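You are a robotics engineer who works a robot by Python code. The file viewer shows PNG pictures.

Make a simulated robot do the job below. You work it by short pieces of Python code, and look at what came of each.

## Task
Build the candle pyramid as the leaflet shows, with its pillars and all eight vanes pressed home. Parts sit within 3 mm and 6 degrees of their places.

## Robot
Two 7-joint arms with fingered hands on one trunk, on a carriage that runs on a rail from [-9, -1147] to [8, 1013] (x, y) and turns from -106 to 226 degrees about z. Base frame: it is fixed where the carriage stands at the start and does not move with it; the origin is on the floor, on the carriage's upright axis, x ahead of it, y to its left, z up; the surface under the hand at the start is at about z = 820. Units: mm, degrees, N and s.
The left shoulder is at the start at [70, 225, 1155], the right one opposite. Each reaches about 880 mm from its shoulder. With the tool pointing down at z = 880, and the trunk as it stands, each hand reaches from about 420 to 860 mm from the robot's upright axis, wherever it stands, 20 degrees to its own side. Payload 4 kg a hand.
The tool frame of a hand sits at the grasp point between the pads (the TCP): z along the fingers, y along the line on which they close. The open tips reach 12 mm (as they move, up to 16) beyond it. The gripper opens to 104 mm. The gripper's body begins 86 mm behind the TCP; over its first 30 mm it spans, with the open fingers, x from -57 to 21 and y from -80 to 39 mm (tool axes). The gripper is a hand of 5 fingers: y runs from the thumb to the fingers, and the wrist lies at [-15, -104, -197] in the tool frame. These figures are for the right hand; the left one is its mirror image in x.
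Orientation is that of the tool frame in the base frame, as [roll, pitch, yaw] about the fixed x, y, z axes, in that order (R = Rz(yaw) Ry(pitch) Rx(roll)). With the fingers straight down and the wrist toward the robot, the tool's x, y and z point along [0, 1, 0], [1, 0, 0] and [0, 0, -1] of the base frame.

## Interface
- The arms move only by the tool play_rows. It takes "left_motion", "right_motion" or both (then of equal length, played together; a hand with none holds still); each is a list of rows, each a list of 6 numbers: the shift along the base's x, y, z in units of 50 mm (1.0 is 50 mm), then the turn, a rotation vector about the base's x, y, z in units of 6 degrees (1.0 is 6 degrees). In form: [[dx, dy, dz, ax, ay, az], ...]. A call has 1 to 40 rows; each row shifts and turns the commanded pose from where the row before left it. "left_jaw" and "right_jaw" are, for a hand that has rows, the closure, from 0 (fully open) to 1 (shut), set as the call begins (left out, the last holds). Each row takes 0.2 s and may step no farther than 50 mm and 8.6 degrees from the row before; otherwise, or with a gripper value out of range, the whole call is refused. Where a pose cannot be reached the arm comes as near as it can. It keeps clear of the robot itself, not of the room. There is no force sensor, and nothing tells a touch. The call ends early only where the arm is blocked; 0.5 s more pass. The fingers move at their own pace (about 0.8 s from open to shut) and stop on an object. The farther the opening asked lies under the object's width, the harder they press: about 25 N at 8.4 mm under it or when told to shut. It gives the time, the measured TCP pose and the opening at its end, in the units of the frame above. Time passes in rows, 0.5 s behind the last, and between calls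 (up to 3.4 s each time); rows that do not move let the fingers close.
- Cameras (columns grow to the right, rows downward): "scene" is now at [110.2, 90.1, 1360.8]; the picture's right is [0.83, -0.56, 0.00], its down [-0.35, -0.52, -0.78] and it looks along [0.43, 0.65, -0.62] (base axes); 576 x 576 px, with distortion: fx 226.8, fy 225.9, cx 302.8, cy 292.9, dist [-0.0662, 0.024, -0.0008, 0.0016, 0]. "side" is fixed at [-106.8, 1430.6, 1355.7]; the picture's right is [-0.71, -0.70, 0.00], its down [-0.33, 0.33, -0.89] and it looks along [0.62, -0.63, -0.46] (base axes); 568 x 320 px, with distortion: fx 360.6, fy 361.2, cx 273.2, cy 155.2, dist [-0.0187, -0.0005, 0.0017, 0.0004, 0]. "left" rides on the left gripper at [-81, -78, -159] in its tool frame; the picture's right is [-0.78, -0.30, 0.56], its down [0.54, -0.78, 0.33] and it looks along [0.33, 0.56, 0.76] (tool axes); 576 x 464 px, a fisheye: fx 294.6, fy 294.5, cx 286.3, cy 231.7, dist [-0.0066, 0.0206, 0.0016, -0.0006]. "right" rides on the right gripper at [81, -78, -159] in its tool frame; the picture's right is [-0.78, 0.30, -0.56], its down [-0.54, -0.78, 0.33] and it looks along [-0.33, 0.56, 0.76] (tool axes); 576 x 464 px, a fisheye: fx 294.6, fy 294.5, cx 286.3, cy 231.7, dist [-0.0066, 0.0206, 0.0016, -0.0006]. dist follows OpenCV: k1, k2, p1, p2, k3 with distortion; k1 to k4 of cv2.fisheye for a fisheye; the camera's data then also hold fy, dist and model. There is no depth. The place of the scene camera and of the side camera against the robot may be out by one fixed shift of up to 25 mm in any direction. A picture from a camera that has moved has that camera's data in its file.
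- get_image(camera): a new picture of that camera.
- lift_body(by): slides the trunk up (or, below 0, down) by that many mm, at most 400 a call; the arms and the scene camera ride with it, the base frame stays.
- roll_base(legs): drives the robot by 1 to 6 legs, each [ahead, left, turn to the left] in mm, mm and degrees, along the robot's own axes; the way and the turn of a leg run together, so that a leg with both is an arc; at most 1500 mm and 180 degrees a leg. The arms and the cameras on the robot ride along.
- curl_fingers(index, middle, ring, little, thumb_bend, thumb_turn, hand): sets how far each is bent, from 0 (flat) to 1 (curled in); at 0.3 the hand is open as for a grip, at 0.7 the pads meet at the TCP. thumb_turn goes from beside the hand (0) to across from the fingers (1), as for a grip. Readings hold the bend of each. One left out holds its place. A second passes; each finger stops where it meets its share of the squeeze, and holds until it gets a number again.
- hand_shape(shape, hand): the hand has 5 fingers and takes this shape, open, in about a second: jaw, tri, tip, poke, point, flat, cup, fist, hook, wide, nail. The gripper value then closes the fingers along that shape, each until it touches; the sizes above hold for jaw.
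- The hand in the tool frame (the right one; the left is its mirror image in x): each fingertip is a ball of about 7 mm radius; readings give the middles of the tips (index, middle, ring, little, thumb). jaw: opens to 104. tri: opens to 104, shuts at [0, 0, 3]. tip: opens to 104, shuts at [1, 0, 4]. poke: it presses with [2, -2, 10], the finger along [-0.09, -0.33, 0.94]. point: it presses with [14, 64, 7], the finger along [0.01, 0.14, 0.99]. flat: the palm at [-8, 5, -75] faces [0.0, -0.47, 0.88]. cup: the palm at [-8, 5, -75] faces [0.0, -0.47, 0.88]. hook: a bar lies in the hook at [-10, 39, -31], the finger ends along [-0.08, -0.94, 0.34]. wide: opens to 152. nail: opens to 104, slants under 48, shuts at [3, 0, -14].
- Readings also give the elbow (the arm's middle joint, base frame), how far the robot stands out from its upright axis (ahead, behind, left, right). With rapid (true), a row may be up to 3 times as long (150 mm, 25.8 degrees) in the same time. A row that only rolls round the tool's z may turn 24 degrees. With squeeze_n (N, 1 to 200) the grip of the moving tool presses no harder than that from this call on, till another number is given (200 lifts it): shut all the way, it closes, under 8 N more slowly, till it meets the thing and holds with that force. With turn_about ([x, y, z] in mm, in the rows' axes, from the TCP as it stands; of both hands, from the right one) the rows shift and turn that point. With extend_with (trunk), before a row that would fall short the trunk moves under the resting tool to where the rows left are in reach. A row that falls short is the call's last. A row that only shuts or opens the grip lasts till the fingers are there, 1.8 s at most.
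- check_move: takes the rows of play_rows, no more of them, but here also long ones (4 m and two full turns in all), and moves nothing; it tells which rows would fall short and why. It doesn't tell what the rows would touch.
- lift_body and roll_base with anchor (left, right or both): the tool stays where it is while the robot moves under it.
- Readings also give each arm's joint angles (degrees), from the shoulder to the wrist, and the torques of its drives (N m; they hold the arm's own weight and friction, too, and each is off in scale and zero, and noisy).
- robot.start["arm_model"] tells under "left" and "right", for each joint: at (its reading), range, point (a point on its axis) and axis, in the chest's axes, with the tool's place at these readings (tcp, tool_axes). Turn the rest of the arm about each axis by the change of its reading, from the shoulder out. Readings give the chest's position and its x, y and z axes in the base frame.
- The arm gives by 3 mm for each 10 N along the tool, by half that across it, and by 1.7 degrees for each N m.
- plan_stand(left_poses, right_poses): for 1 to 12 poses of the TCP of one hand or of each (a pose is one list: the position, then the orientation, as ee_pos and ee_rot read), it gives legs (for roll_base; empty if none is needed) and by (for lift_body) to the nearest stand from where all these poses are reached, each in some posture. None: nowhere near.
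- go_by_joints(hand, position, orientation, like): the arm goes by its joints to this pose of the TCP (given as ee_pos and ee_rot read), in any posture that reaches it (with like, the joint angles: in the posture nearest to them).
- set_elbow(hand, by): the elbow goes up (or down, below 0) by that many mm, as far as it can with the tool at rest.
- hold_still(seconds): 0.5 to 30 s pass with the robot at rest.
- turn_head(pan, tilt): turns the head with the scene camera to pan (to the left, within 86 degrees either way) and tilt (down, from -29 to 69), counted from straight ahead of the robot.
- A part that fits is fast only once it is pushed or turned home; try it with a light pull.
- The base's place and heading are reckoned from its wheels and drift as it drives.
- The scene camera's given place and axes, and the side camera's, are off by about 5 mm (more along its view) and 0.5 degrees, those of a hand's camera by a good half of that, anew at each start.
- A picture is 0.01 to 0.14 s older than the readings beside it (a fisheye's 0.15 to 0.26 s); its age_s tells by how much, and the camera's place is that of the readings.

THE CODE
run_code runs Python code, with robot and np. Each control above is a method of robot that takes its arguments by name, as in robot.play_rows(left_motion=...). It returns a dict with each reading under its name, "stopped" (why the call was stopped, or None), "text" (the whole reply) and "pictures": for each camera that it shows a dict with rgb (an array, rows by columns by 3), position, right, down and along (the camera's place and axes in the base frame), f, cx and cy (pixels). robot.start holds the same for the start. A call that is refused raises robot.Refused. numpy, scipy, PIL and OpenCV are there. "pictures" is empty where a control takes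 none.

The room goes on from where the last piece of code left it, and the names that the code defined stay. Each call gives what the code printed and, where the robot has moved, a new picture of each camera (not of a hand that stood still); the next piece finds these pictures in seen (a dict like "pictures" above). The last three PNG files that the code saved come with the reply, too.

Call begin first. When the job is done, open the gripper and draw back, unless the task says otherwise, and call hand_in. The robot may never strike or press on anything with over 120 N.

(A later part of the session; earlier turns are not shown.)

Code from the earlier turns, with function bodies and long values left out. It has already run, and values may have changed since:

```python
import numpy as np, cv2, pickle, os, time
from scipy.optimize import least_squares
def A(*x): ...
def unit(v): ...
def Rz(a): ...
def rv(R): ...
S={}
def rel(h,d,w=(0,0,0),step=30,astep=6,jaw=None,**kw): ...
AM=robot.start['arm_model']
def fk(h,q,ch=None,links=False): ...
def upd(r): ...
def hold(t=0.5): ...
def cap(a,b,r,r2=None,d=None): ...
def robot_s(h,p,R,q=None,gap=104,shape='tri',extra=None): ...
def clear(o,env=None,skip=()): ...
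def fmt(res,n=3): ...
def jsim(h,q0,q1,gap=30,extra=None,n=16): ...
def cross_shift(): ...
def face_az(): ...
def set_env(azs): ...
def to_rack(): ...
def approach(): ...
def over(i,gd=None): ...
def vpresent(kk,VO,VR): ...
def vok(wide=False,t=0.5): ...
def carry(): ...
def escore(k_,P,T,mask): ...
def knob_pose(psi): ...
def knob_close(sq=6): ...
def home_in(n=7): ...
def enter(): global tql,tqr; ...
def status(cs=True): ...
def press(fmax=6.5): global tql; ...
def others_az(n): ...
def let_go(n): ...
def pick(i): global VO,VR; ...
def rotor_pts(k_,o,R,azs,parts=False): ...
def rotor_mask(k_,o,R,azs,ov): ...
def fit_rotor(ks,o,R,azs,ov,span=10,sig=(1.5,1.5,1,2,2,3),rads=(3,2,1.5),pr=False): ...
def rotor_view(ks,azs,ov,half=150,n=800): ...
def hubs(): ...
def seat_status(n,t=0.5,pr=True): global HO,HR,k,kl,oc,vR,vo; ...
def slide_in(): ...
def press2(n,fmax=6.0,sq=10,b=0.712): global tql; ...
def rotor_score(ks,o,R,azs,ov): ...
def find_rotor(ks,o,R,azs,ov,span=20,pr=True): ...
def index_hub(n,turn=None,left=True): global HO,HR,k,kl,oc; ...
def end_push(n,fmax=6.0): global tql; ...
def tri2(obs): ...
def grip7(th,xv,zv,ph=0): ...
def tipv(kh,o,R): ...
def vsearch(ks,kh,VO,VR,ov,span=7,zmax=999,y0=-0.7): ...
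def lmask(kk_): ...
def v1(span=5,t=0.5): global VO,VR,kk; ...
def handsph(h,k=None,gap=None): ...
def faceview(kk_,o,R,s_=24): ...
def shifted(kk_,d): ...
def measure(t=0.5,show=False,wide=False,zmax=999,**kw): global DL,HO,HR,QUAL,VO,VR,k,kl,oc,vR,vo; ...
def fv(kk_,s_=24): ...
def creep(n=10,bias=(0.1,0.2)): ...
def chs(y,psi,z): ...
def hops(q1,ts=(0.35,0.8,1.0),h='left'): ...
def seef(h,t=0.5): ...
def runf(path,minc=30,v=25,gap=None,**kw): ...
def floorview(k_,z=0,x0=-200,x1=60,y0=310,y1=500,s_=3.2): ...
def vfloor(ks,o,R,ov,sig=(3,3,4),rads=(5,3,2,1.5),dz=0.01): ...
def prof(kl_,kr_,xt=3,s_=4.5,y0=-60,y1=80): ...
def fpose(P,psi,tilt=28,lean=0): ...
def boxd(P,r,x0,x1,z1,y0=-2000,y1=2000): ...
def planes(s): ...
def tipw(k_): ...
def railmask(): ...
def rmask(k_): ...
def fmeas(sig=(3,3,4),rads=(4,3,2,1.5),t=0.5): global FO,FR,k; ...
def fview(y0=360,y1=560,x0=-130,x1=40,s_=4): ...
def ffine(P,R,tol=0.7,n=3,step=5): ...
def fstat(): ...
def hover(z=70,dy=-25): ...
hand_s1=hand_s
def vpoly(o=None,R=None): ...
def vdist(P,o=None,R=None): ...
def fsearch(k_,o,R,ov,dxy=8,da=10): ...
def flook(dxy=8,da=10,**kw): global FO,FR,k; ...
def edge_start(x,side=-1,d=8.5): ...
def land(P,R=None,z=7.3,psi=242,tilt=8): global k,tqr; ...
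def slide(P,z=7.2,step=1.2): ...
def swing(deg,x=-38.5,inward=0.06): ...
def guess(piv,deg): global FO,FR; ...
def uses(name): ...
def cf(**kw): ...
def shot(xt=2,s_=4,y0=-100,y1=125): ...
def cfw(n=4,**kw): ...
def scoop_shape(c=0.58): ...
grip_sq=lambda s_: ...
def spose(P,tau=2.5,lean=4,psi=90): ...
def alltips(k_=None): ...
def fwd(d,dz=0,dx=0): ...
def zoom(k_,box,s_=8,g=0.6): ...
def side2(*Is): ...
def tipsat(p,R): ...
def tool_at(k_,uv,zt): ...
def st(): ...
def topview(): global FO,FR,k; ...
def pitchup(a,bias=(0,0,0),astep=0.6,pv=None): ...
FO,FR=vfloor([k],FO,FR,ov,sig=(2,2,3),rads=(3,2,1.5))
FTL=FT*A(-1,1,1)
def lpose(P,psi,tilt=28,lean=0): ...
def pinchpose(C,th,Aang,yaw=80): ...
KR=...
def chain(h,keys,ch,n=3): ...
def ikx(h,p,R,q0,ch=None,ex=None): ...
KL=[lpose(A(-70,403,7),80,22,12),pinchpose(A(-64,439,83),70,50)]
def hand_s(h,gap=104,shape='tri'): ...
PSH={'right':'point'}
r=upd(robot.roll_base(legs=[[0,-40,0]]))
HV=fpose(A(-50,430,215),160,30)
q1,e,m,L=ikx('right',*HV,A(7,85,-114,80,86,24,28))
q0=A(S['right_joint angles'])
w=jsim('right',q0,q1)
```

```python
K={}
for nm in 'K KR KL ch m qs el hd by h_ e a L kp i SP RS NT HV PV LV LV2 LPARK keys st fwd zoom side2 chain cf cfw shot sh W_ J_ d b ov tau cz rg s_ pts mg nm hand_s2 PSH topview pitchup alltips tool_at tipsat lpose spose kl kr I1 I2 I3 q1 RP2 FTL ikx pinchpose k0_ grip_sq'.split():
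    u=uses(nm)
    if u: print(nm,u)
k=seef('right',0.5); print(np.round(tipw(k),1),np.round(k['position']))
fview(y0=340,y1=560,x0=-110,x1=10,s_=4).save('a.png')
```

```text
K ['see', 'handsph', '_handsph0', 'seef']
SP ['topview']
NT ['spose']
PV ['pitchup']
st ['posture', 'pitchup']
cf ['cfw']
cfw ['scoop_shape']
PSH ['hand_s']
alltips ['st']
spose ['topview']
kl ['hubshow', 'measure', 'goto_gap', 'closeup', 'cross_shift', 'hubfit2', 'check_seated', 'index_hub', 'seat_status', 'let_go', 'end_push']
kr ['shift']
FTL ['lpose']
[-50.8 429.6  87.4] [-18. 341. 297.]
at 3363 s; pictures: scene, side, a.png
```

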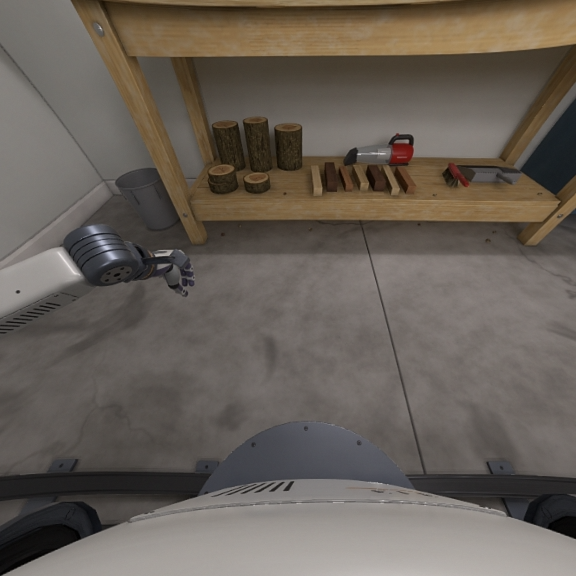

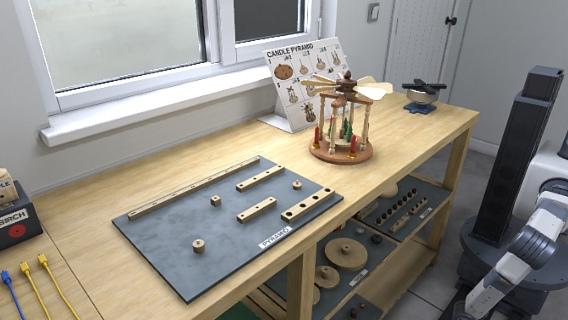

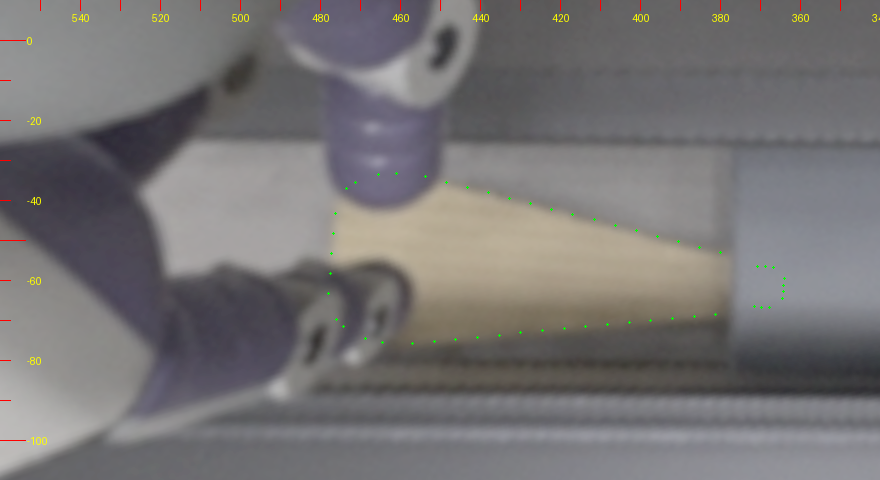

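```python
grip_sq(3); FT=A(S['right_fingertips'][0]); RD1=fpose(A(0,0,0),162,30)[1]
land(A(-38,398,0),RD1,z=7.2)
for P in [(-41,399),(-44,401),(-47,403)]: slide(A(*P,0),z=7.1)
k=seef('right',0.5); fview(y0=340,y1=560,x0=-110,x1=10,s_=4).save('a.png')
```

```text
ffine 1 [-38.5 398.   12.8] err [ 0.5 -0.   0.2]
tip [-37.5 398.4   7.5] F [-0.1 -0.1 -0.2] [8.9, 78.7, -6.5]
tip [-40.8 399.2   7. ] F [-0.2  0.   0.5] [8.9, 78.7, -6.5]
tip [-45.1 401.7   6.6] F [-0.3  0.2 -0.4] [8.9, 78.7, -6.5]
tip [-46.6 402.7   8. ] F [-0.3  0.3  0.3] [8.9, 78.7, -6.5]
at 3374 s; pictures: scene, right, side, a.png
```

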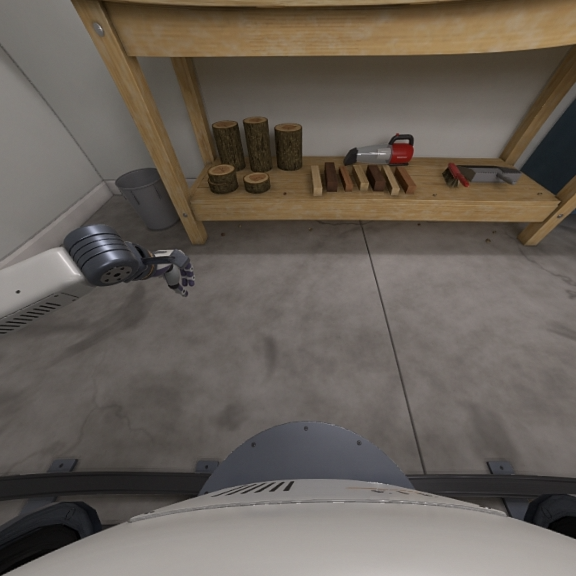

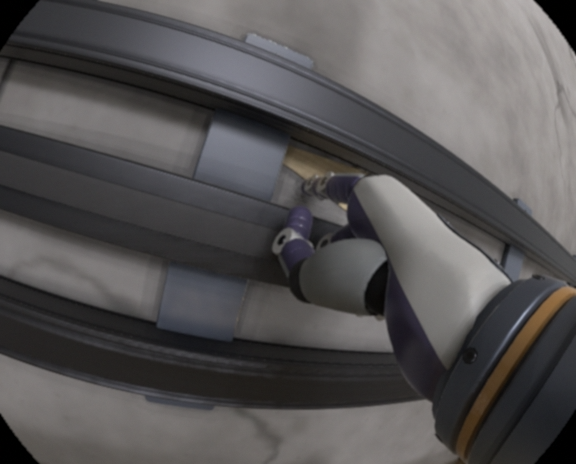

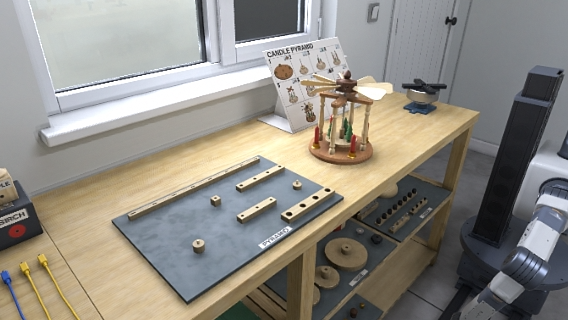

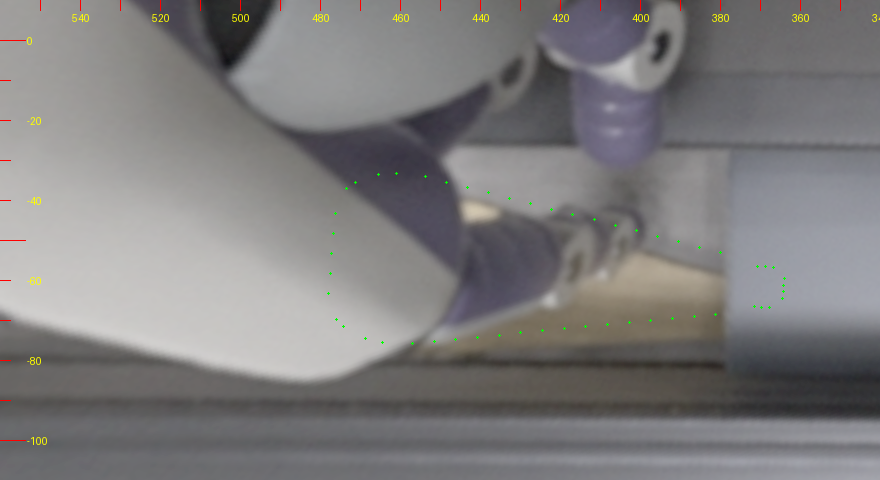

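```python
for P in [(-48.5,405),(-50,407.5),(-50.5,411),(-50.7,415)]:
    t_,F_=slide(A(*P,0),z=7.1)
    if abs(F_[0])>4: break
k=seef('right',0.5); fview(y0=340,y1=560,x0=-110,x1=10,s_=4).save('a.png')
```

```text
tip [-48.1 404.1   8.9] F [-0.7  1.  -3.8] [9.0, 77.4, -7.2]
tip [-49.6 407.7   8.9] F [ 0.5  0.8 -1.5] [9.2, 75.6, -6.5]
tip [-50.3 408.    8.3] F [ 0.6  2.4 -7.1] [11.1, 76.1, -5.9]
tip [-49.4 412.2   7.7] F [ 2.3  3.  -8.1] [14.2, 73.0, -4.0]
at 3381 s; pictures: scene, right, side, a.png
```

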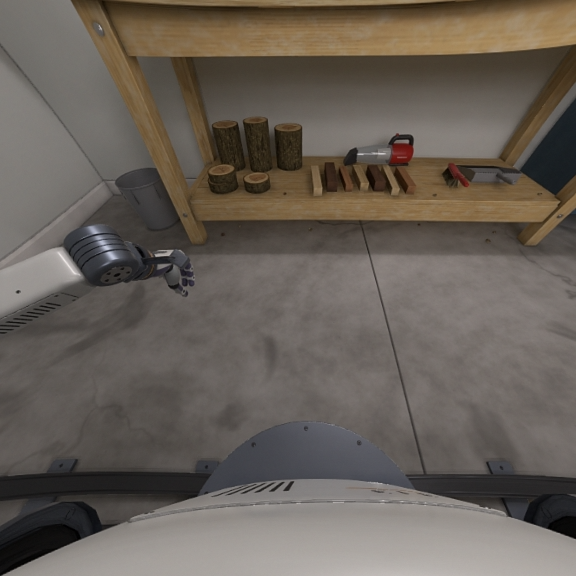

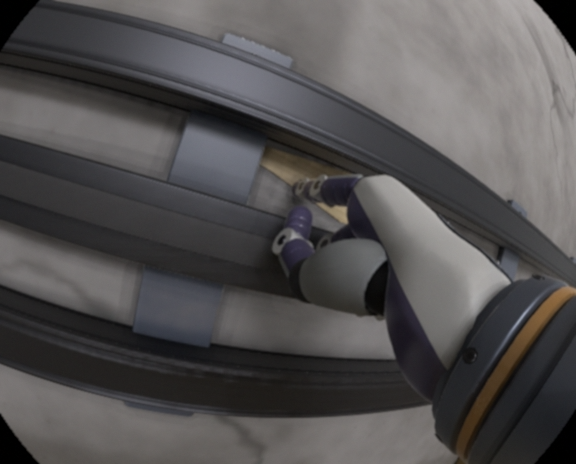

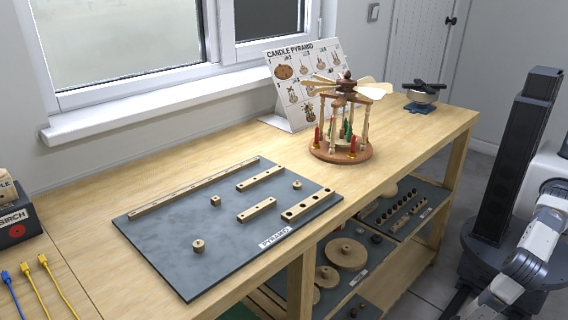

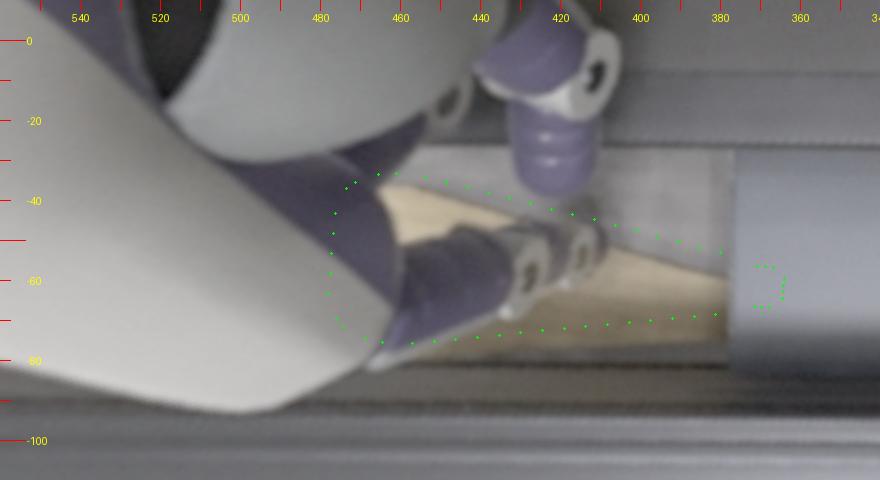

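```python
rel('right',(0,-2,5),step=1.5); rel('right',(0,0,40),step=8); runf([fpose(A(-50,470,75),162,30)],minc=10,pr=False)
def vmeas(dxy=8,da=8,**kw):
    global k,FO,FR
    k=seef('right',0.5); ov=np.vstack([rmask(k),[[x_,y_,6,9] for y_ in (368,358) for x_ in (-72,-60,-48)]])
    FO,FR=fsearch(k,FO,FR,None,dxy,da); FO,FR=vfloor([k],FO,FR,ov,sig=(2,2,3),rads=(3,2,1.5))
    print('vane end',np.round(FO,1),'tip',np.round(FO+FR[:,2]*113.2,1),'dir %.1f'%np.degrees(np.arctan2(-FR[1,2],-FR[0,2])),'minx %.1f'%vpoly()[:,0].min(),S['right_fingertips'][0])
    return fview(y0=340,y1=560,x0=-110,x1=10,s_=4)
vmeas().save('a.png')
```

```text
search 9900.0 10110 -3.5 -6.5 1.5
fit [ 0.06  0.03  1.19 -0.  ] sd [0.22 0.26 0.3  0.01] n 43 med 0.26
vane end [-56.2 478.2   1.7] tip [-69.6 365.8   1.7] dir 83.2 minx -79.6 [13.2, 71.3, -3.3]
at 3386 s; pictures: scene, right, side, a.png
```

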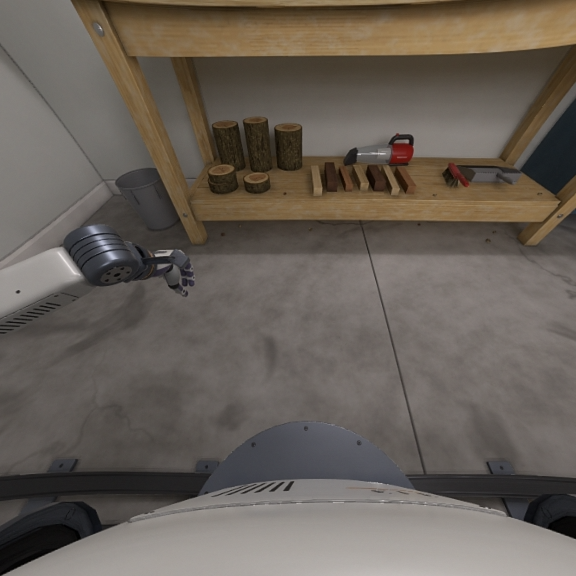

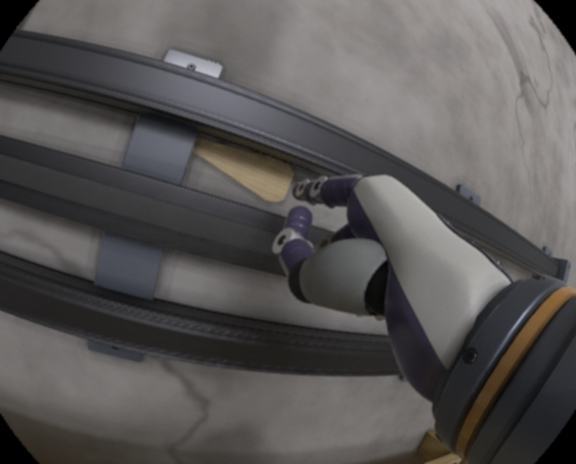

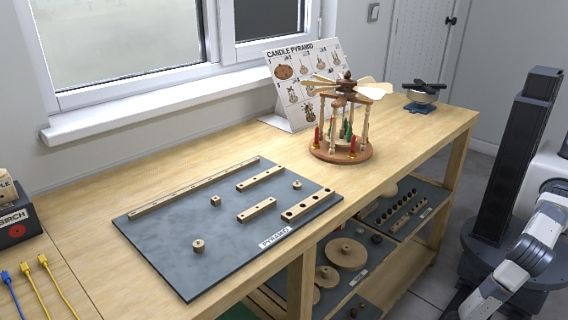

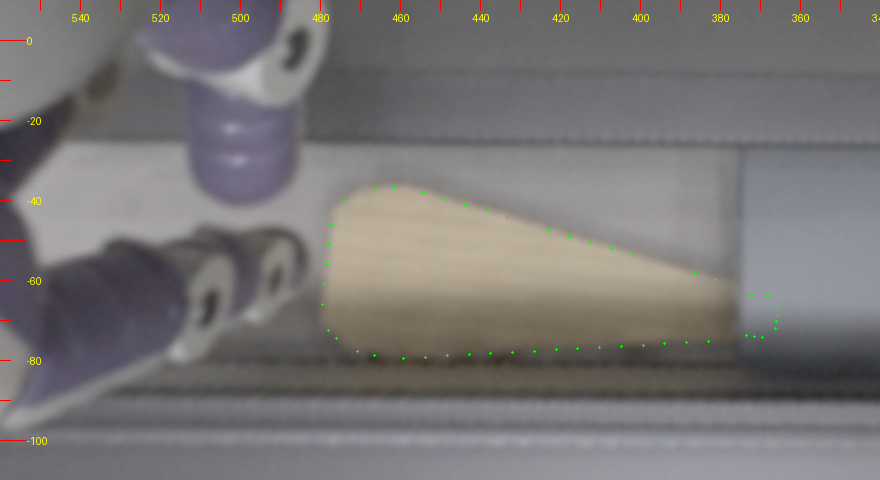

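```python
grip_sq(25); cfw(index=0.1); cfw(index=0.16); grip_sq(3); FT=A(S['right_fingertips'][0]); RD1=fpose(A(0,0,0),162,37)[1]
def touchdown(P,R,f=1.0,zmin=5.8):
    t_=land(P,R,z=7.6)
    for i in range(5):
        if t_[2]<zmin+0.5: break
        rel('right',(0,0,-0.6),step=1); t_,F_=fstat()
        if F_[2]<-f-0.5: break
    return t_
P1,n1=edge_start(-44,d=10); print(P1,n1)
runf([(A(P1[0],P1[1],60)-RD1@FT,RD1)],minc=10)
t_=touchdown(P1,RD1)
for d_ in [(-3,1),(-2.5,1),(-2,1.5),(-1.5,2)]:
    rel('right',(d_[0],d_[1],0),step=1); t_,F_=fstat()
    if abs(F_[0])>3 or t_[2]>8.5: break
k=seef('right',0.5); fview(y0=340,y1=560,x0=-110,x1=10,s_=4).save('a.png')
```

```text
{'index': 0.1} [[8.8, 85.9, -13.6], [-10.3, -6.2, -56.8], [-24.6, -9.5, -63.4], [-37.2, -10.2, -67.2], [17.2, 30.2, -26.7]] [0.09, 1.0, 1.0, 1.0, 0.99, 0.87]
  -> [[9.5, 86.2, -13.0], [-10.3, -6.2, -56.8], [-24.6, -9.5, -63.4], [-37.2, -10.2, -67.2], [17.2, 30.2, -26.7]] [0.09, 1.0, 1.0, 1.0, 0.99, 0.87]
{'index': 0.16} [[8.9, 77.9, -8.0], [-10.3, -6.2, -56.8], [-24.6, -9.5, -63.4], [-37.2, -10.2, -67.2], [17.2, 30.2, -26.7]] [0.16, 1.0, 1.0, 1.0, 0.99, 0.87]
  -> [[8.9, 77.9, -8.0], [-10.3, -6.2, -56.8], [-24.6, -9.5, -63.4], [-37.2, -10.2, -67.2], [17.2, 30.2, -26.7]] [0.16, 1.0, 1.0, 1.0, 0.99, 0.87]
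[-44.  399.5   0. ] [-0.96  0.29  0.  ]
[ 22. 387. 100.] q [   5.   94. -107.   89.   68.   13.   40.] mg 38  elb [-72. 365. 631.] | fing-rail 32; fing-strip 33; fing-sleeper 47
ffine 2 [-43.8 399.5  13.6] err [-0.2  0.  -0.6]
tip [-44.1 399.5   8.3] F [-0.1  0.2  0.1] [7.9, 78.2, -7.6]
tip [-44.  399.8   8.6] F [ 0.2 -0.  -1. ] [7.9, 78.2, -7.6]
tip [-44.  399.7   8.6] F [ 0.1  0.3 -0.5] [7.9, 78.2, -7.6]
tip [-43.9 399.7   7.3] F [ 0.1  0.1 -0.8] [7.9, 78.2, -7.6]
tip [-43.4 398.6   6.2] F [ 0.4  0.2 -1.7] [8.8, 77.9, -6.5]
tip [-45.5 400.    5.6] F [-0.1  0.6 -0.8] [7.5, 78.0, -6.1]
tip [-49.2 401.4   5.8] F [-0.2  0.4 -0.5] [7.5, 78.0, -6.1]
tip [-50.3 401.1   7.1] F [-0.8  1.  -1.7] [8.6, 76.8, -7.3]
tip [-50.2 402.3   7. ] F [-1.   1.2 -1.7] [8.9, 75.2, -6.3]
at 3408 s; pictures: scene, right, side, a.png
```

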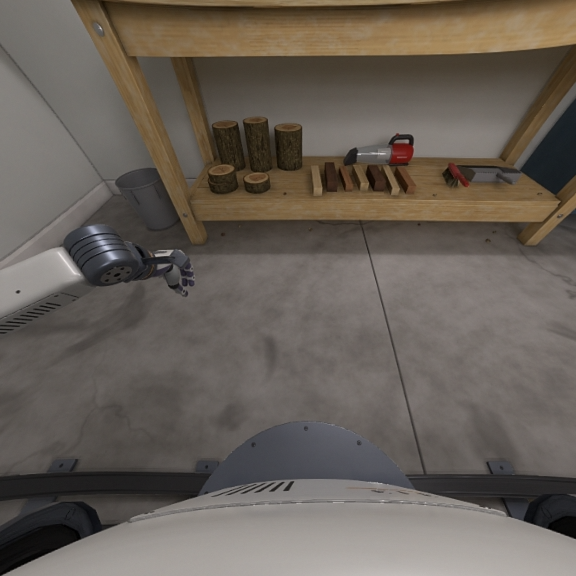

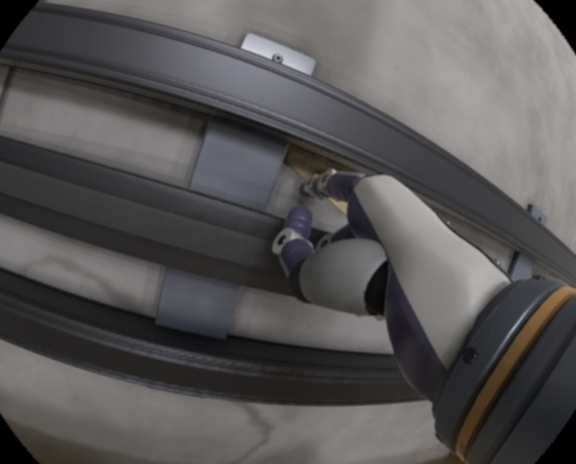

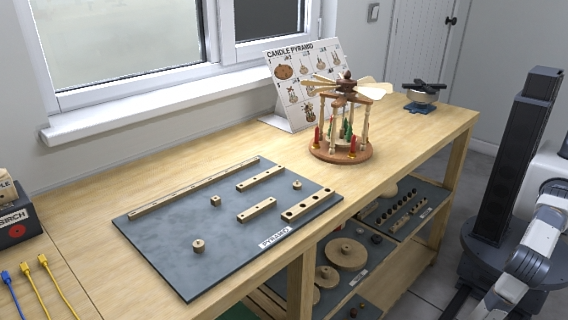

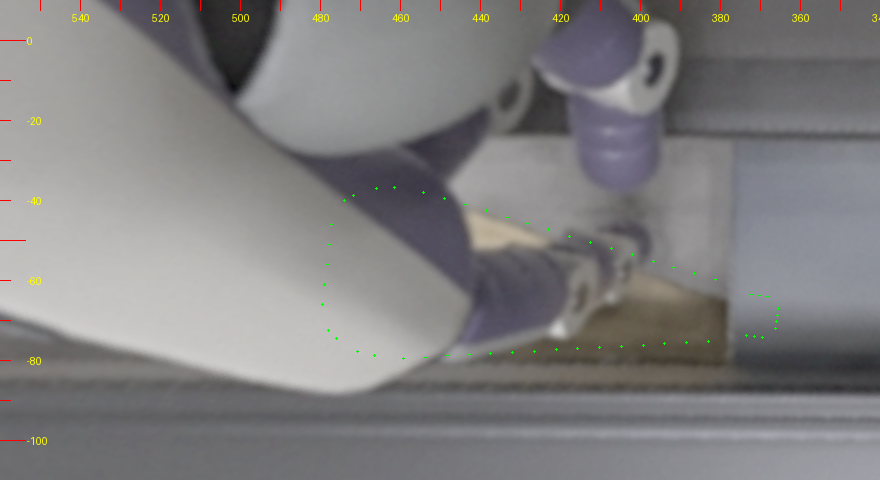

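```python
for i in range(4):
    rel('right',(0,3.5,0),step=1); t_,F_=fstat()
    if abs(F_[0])>4 or t_[2]>8.8 or F_[2]<-6: break
k=seef('right',0.5); fview(y0=340,y1=560,x0=-110,x1=10,s_=4).save('a.png')
```

```text
tip [-50.5 406.7   6.5] F [-1.6  1.6 -1.3] [8.5, 75.5, -5.8]
tip [-47.1 410.    6.7] F [-1.2  1.2 -1.8] [8.3, 74.7, -5.0]
tip [-48.9 411.8   8.2] F [-1.7  1.3 -0.5] [9.9, 72.9, -5.4]
tip [-47.9 415.3   7.8] F [-0.9  1.5 -0.2] [10.6, 72.3, -4.4]
at 3415 s; pictures: scene, right, side, a.png
```

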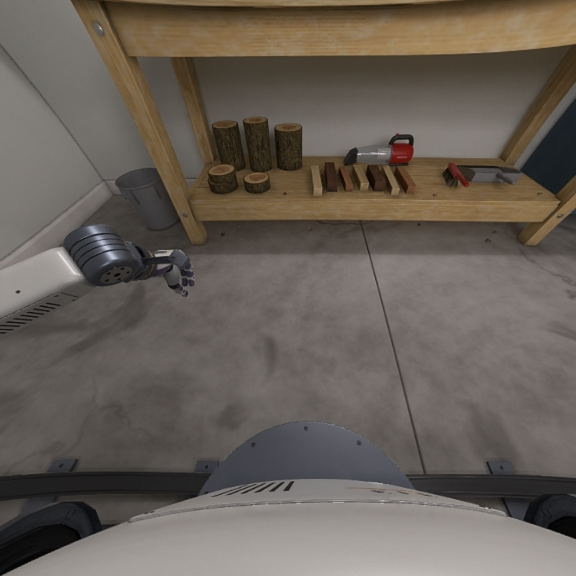

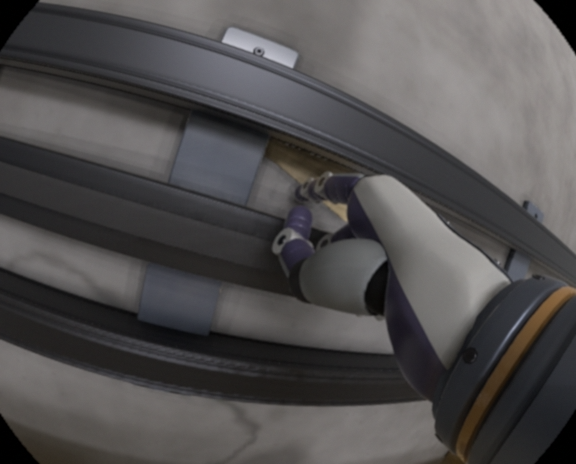

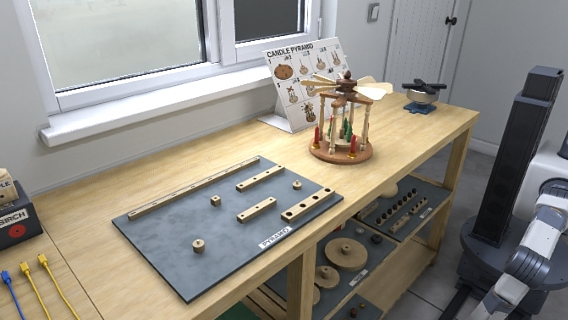

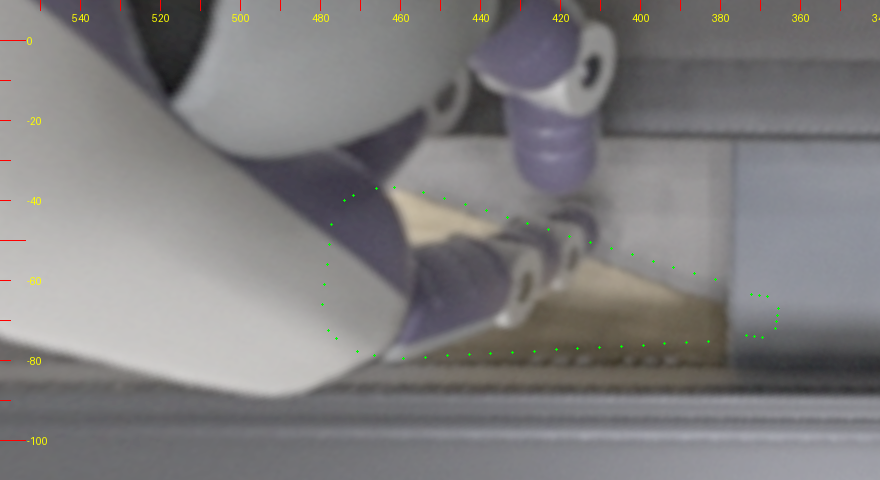

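```python
rel('right',(4,-2,1),step=1.5); rel('right',(0,0,45),step=8)
grip_sq(25); cfw(index=0.06); grip_sq(4); FT=A(S['right_fingertips'][0]); RD2=fpose(A(0,0,0),165,20)[1]
runf([fpose(A(-50,470,75),165,20)],minc=10)
vmeas().save('b.png')
P1,n1=edge_start(-47,d=9.5); print(P1,n1)
print(fmt(clear(robot_s('right',*fpose(A(-52,400,6.5),165,20),None,45,'tri')),5))
```

```text
{'index': 0.06} [[9.1, 89.7, -16.8], [-10.3, -6.2, -56.8], [-24.6, -9.5, -63.4], [-37.2, -10.2, -67.2], [17.2, 30.2, -26.7]] [0.06, 1.0, 1.0, 1.0, 0.99, 0.87]
  -> [[9.1, 89.7, -16.8], [-10.3, -6.2, -56.8], [-24.6, -9.5, -63.4], [-37.2, -10.2, -67.2], [17.2, 30.2, -26.7]] [0.06, 1.0, 1.0, 1.0, 0.99, 0.87]
[ 39. 455.  90.] q [   2.   85. -121.   71.   85.   45.   31.] mg 26  elb [-70. 362. 580.] | fing-rail 31; fing-strip 32; fing-floor 52
search 9672.0 9767 -3.5 -3.5 4.5
fit [ 0.09 -0.24  0.71 -0.  ] sd [0.2  0.26 0.29 0.01] n 45 med 0.33
vane end [-55.5 481.9   1.7] tip [-74.3 370.2   1.7] dir 80.4 minx -79.7 [10.0, 91.3, -18.3]
[-47.  404.5   0. ] [-0.94  0.33  0.  ]
fing-floor -5; fing-strip 0; thumb-strip 3; ring-strip 11; fing-sleeper 14
at 3422 s; pictures: scene, right, side, b.png
```

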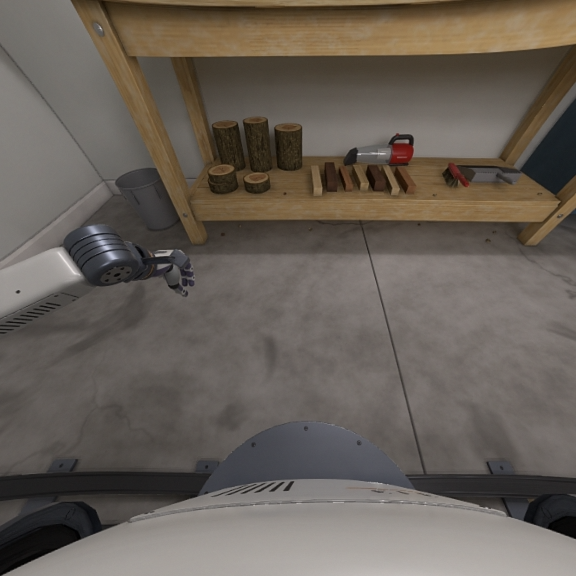

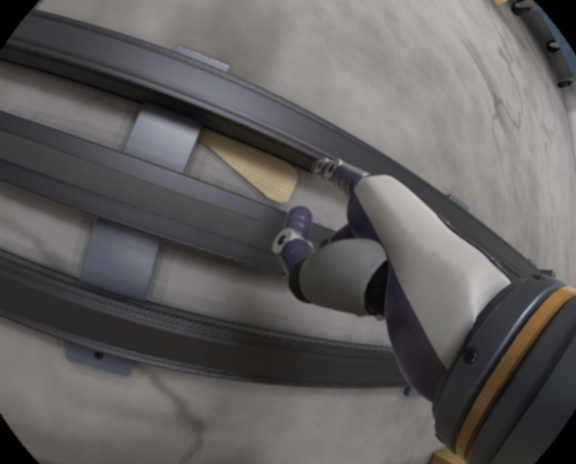

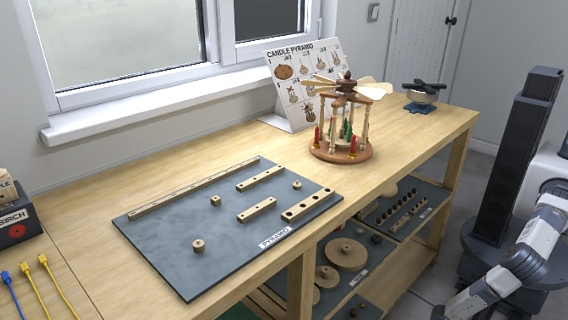

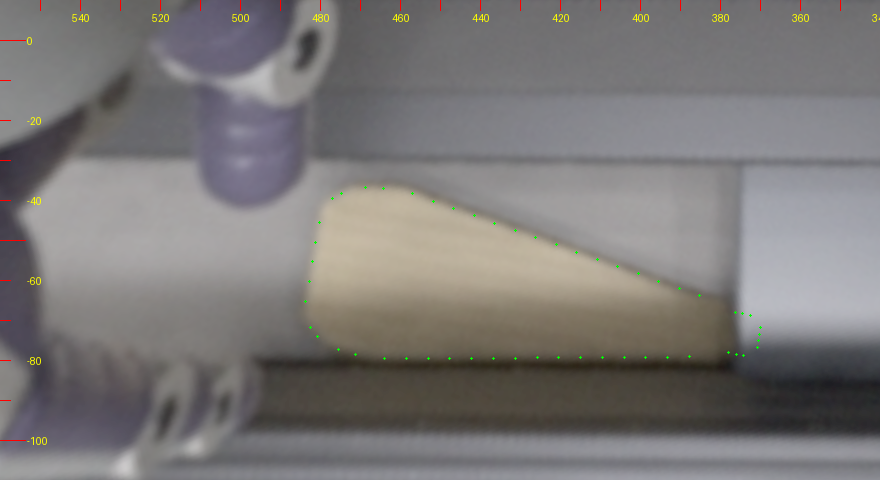

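```python
def hand_s(h,gap=104,shape='tri'):
    o=hand_s1(h,gap,shape)
    ch=lambda L:np.vstack([cap(a[:3],b[:3],a[3],b[3]) for a,b in zip(L[:-1],L[1:])])
    if PSH.get(h)=='point':
        m=A(1,1,1,1) if h=='right' else A(-1,1,1,1); T_=FT if h=='right' else FTL*A(-1,1,1); M=A(6,31,-86); d=T_-M; nn=unit(A(0,d[2],-d[1])); bow=np.interp(T_[1],(60,78,92),(6,2.5,0))
        o['fing']=m*ch([(*T_,7),(*(M+d*0.81+nn*bow*0.7),7.5),(*(M+d*0.51+nn*bow),8.5),(*M,10)])
        o['ring']=m*np.vstack([ch([(x,28,-86,9),(x,py,pz,8),(x,py-26,pz-8,7),(x,-8,-60,7)]) for x,py,pz in ((-10,22,-33),(-26,18,-37),(-40,14,-44))])
        o['thumb']=m*ch([(17,30,-27,8),(14,0,-31,10),(10,-22,-58,11),(5,-35,-95,18)])
    return o
FT=A(S['right_fingertips'][0]); RD2=fpose(A(0,0,0),165,21)[1]
P1,n1=edge_start(-50,d=9); print(P1,n1)
print(fmt(clear(robot_s('right',*fpose(A(P1[0],P1[1],6.5),165,21),None,45,'tri')),5))
t_=touchdown(P1,RD2,f=0.7,zmin=6.3)
for d_ in [(-2.5,1),(-1.5,1.5),(-0.7,2.5),(0,3.5),(0,3.5)]:
    rel('right',(d_[0],d_[1],0),step=1); t_,F_=fstat()
    if abs(F_[0])>3 or t_[2]>8.8 or F_[2]<-5: break
k=seef('right',0.5); fview(y0=340,y1=560,x0=-110,x1=10,s_=4).save('a.png')
```

```text
[-50.  397.5   0. ] [-0.94  0.33  0.  ]
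fing-floor -0; thumb-strip 3; fing-strip 11; ring-strip 11; fing-sleeper 15
ffine 2 [-49.4 397.   12.6] err [-0.6  0.5  0.4]
tip [-50.8 397.3   8.1] F [ 0.  -0.2 -0.6] [10.0, 91.3, -18.3]
tip [-50.7 397.1   7.1] F [ 0.1 -0.  -0.8] [10.0, 91.3, -18.3]
tip [-50.7 397.1   7.2] F [-0.   0.2 -1.3] [10.0, 91.3, -18.3]
tip [-52.3 398.3   6.9] F [-0.1 -0.  -1.3] [10.0, 91.3, -18.3]
tip [-54.  399.6   6.7] F [-0.8  0.4 -1. ] [10.0, 91.3, -18.3]
tip [-57.8 400.8   9.5] F [-0.1  0.1 -2.6] [11.6, 93.4, -21.3]
at 3435 s; pictures: scene, right, side, a.png
```

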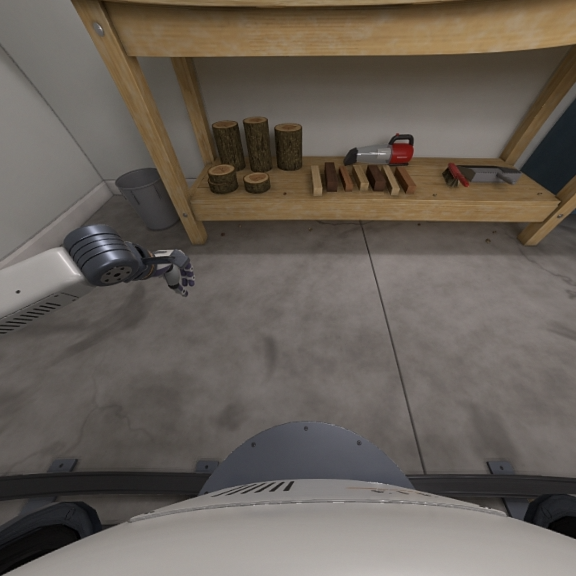

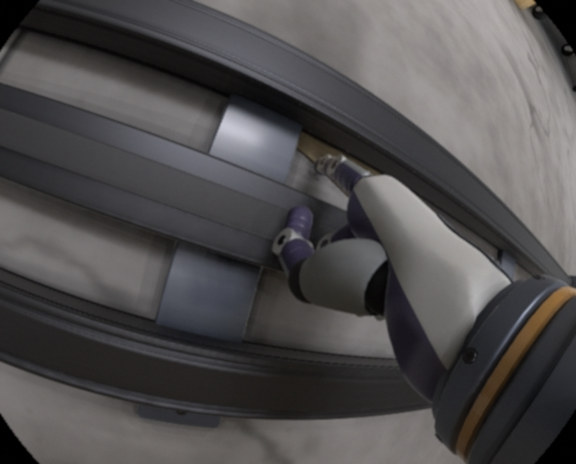

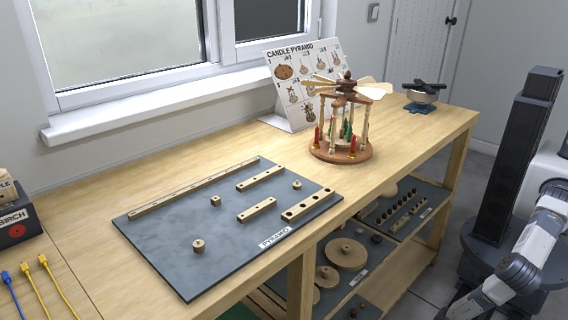

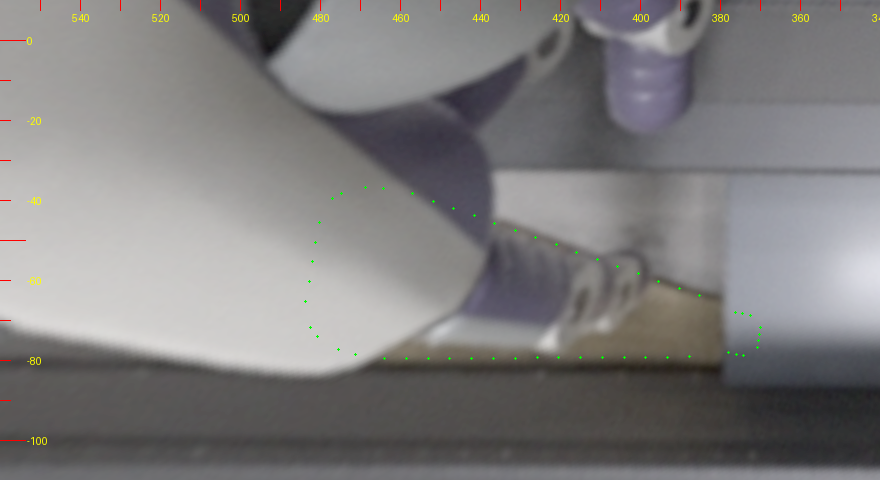

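```python
rel('right',(2,-1,5),step=1.5); rel('right',(4,0,45),step=8)
grip_sq(25); cfw(index=0.16); grip_sq(5); FT=A(S['right_fingertips'][0]); RD3=fpose(A(0,0,0),160,27)[1]
runf([fpose(A(-50,470,75),160,27)],minc=10,pr=False)
vmeas().save('b.png'); FT=A(S['right_fingertips'][0])
P1,n1=edge_start(-43,d=10); print(P1,n1)
t_=touchdown(P1,RD3,f=1.0,zmin=6.0)
for i in range(5):
    rel('right',n1*(2.0 if i<2 else 1.0),step=1); t_,F_=fstat()
    if F_[0]<-1.8 or t_[2]>8.3: break
k=seef('right',0.5); k0_=k; fview(y0=340,y1=560,x0=-110,x1=10,s_=4).save('a.png')
```

```text
{'index': 0.16} [[8.6, 78.4, -8.0], [-10.3, -6.2, -56.8], [-24.6, -9.5, -63.4], [-37.2, -10.2, -67.2], [17.2, 30.2, -26.7]] [0.16, 1.0, 1.0, 1.0, 0.99, 0.87]
  -> [[8.6, 78.4, -8.0], [-10.3, -6.2, -56.8], [-24.6, -9.5, -63.4], [-37.2, -10.2, -67.2], [17.2, 30.2, -26.7]] [0.16, 1.0, 1.0, 1.0, 0.99, 0.87]
search 8223.0 8229 -0.5 -0.5 0.0
fit [-0.01 -0.17  0.77 -0.  ] sd [0.26 0.32 0.34 0.01] n 44 med 0.36
vane end [-56.3 481.8   1.7] tip [-74.6 370.    1.7] dir 80.7 minx -80.5 [9.8, 77.6, -6.4]
[-43.   415.75   0.  ] [-0.94  0.33  0.  ]
ffine 2 [-45.7 416.5  12.6] err [ 2.7 -0.8  0.4]
tip [-43.7 418.    7.2] F [-0.1  0.1  0.4] [6.7, 73.0, -3.5]
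tip [-43.4 417.1   7.3] F [ 0.1  0.1 -0.1] [8.1, 72.4, -4.1]
tip [-41.7 417.2   7.5] F [0.1 0.  0.2] [7.4, 70.8, -3.5]
tip [-44.9 417.1   5. ] F [ 0.   0.1 -0. ] [8.0, 73.9, -2.9]
tip [-43.6 418.1   6.1] F [ 0.1  0.2 -0.3] [7.5, 70.1, -2.0]
tip [-44.7 416.6   6.2] F [-1.7 -0.4 -0.3] [8.2, 69.3, -2.3]
tip [-44.4 417.4   5.2] F [-2.9  0.9 -4.4] [7.7, 69.8, -1.8]
at 3458 s; pictures: scene, right, side, b.png, a.png
```

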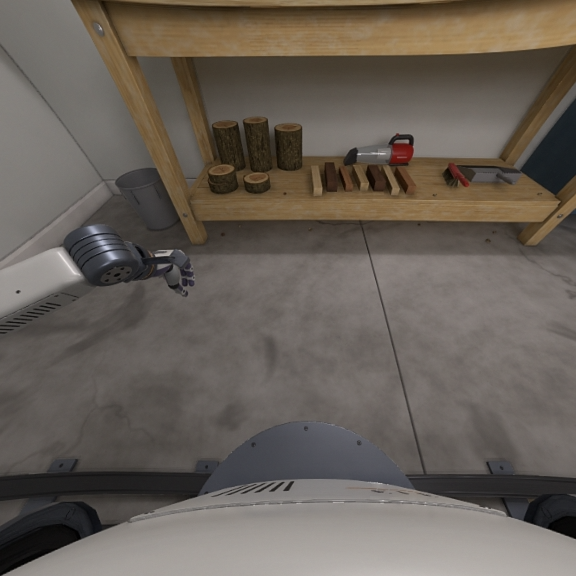

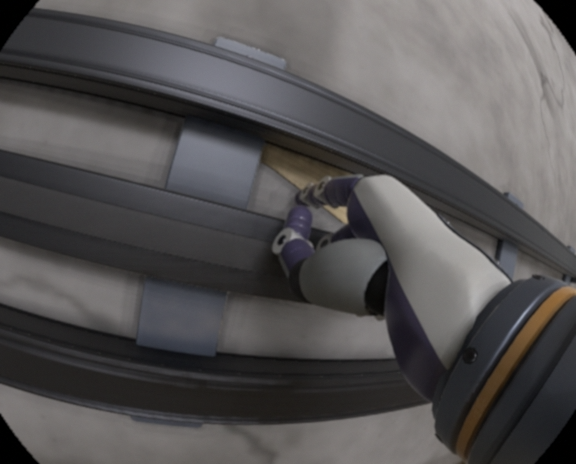

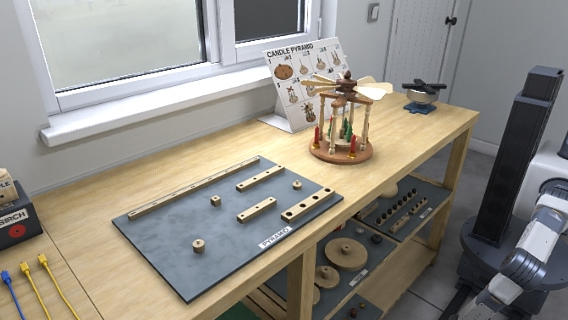

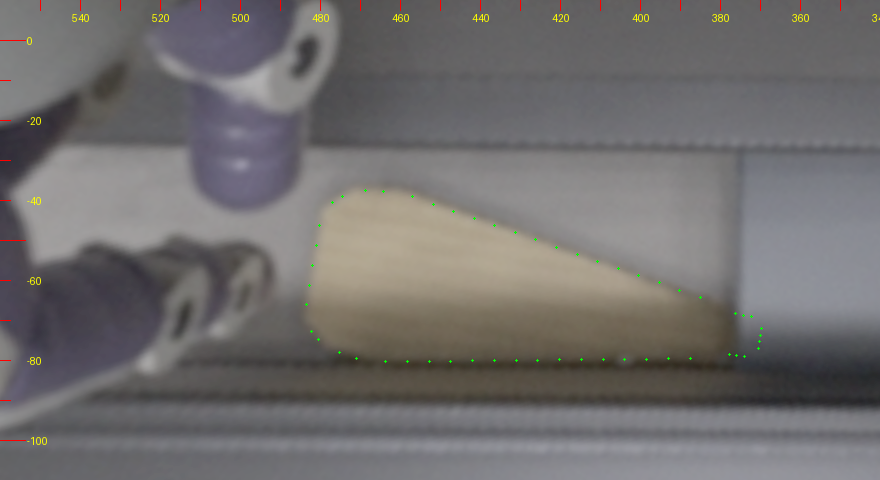

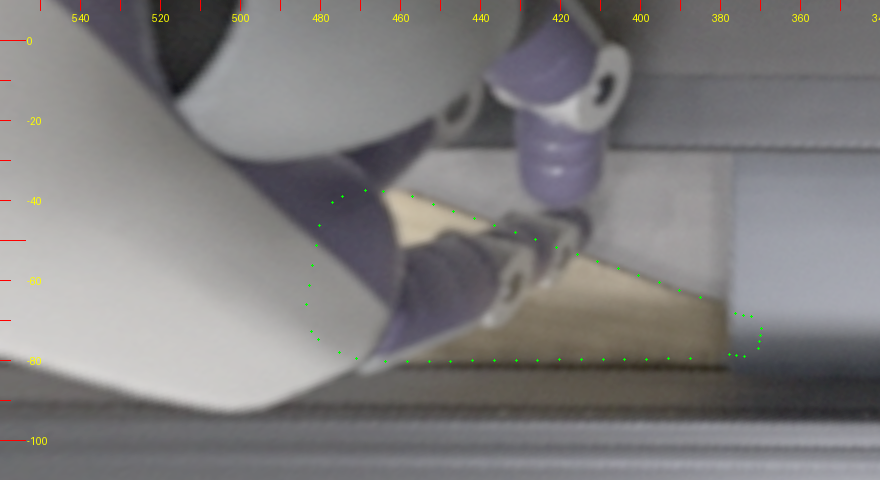

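```python
for dz,dx in ((2.5,0.6),(2.5,0.7),(3,1.2)):
    rel('right',n1*dx+A(0,0,dz),step=0.8); t_,F_=fstat()
k=seef('right',0.5); side2(floorview(k0_,2.8,-100,0,360,490,5),floorview(k,2.8,-100,0,360,490,5)).save('a.png')
```

```text
tip [-47.2 416.7   8.1] F [-2.5  1.3 -0.9] [8.3, 72.1, -3.1]
tip [-52.9 419.9  10.4] F [-0.1  0.3 -1.4] [8.0, 76.6, -5.4]
tip [-55.3 421.3  15.1] F [-0.1  0.2 -0.3] [7.4, 75.6, -6.8]
at 3465 s; pictures: scene, right, side, a.png
```

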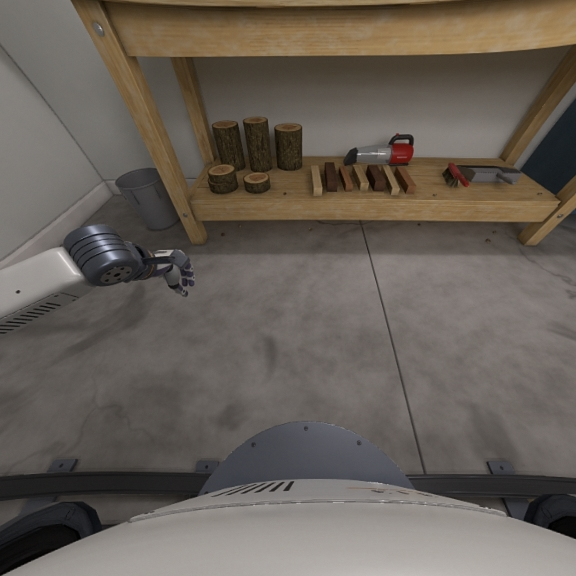

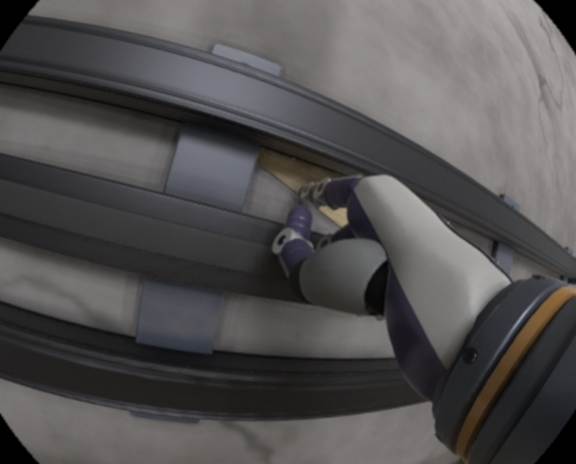

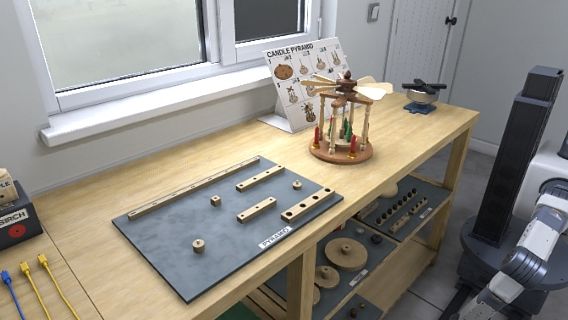

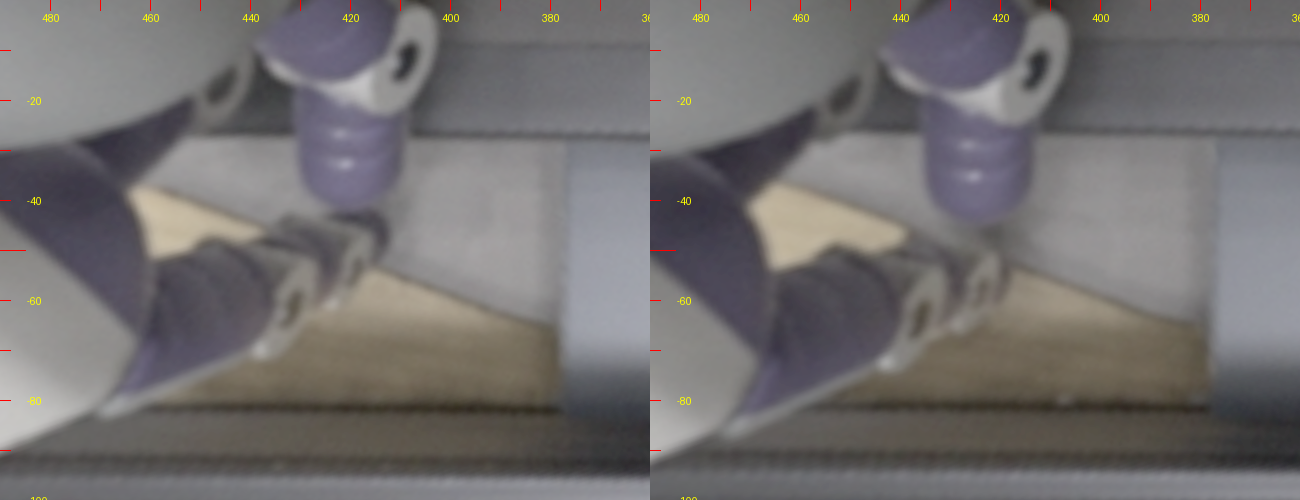

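```python
rel('right',(8,-2,30),step=6)
grip_sq(25); cfw(index=0.06); cfw(index=0.15); grip_sq(3); hold(1.0); FT=A(S['right_fingertips'][0]); print(FT)
def beta(tilt): return np.interp(S['right_fingertips'][0][1],(59,78.5,87.5,95),(3,35,46,52))-tilt
TL=round(beta(0)-14); print('tilt',TL); RD3=fpose(A(0,0,0),162,TL)[1]
runf([fpose(A(-50,470,75),162,TL)],minc=10,pr=False)
vmeas().save('b.png'); FT=A(S['right_fingertips'][0])
P1,n1=edge_start(-49,d=10.5); print(P1,n1, fmt(clear(robot_s('right',*fpose(A(P1[0],P1[1],6),162,TL),None,45,'tri')),4))
```

```text
{'index': 0.06} [[10.3, 87.6, -15.4], [-10.3, -6.2, -56.8], [-24.6, -9.5, -63.4], [-37.2, -10.2, -67.2], [17.2, 30.2, -26.7]] [0.07, 1.0, 1.0, 1.0, 0.99, 0.87]
  -> [[10.3, 91.5, -19.5], [-10.3, -6.2, -56.8], [-24.6, -9.5, -63.4], [-37.2, -10.2, -67.2], [17.2, 30.2, -26.7]] [0.04, 1.0, 1.0, 1.0, 0.99, 0.87]
{'index': 0.15} [[7.4, 78.1, -7.2], [-10.3, -6.2, -56.8], [-24.6, -9.5, -63.4], [-37.2, -10.2, -67.2], [17.2, 30.2, -26.7]] [0.15, 1.0, 1.0, 1.0, 0.99, 0.87]
  -> [[7.4, 78.1, -7.2], [-10.3, -6.2, -56.8], [-24.6, -9.5, -63.4], [-37.2, -10.2, -67.2], [17.2, 30.2, -26.7]] [0.15, 1.0, 1.0, 1.0, 0.99, 0.87]
[ 6.8 67.8 -0.9]
tilt 3
search 10325.0 10394 -2.0 -0.5 4.0
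fit [-0.21 -0.62  1.68 -0.  ] sd [0.19 0.28 0.28 0.01] n 48 med 0.29
vane end [-56.4 485.    1.7] tip [-75.3 373.4   1.7] dir 80.4 minx -80.7 [7.4, 62.7, 0.9]
[-49. 402.   0.] [-0.94  0.33  0.  ] fing-floor -1; thumb-strip 2; ring-strip 8; fing-strip 16
at 3474 s; pictures: scene, right, side, b.png
```

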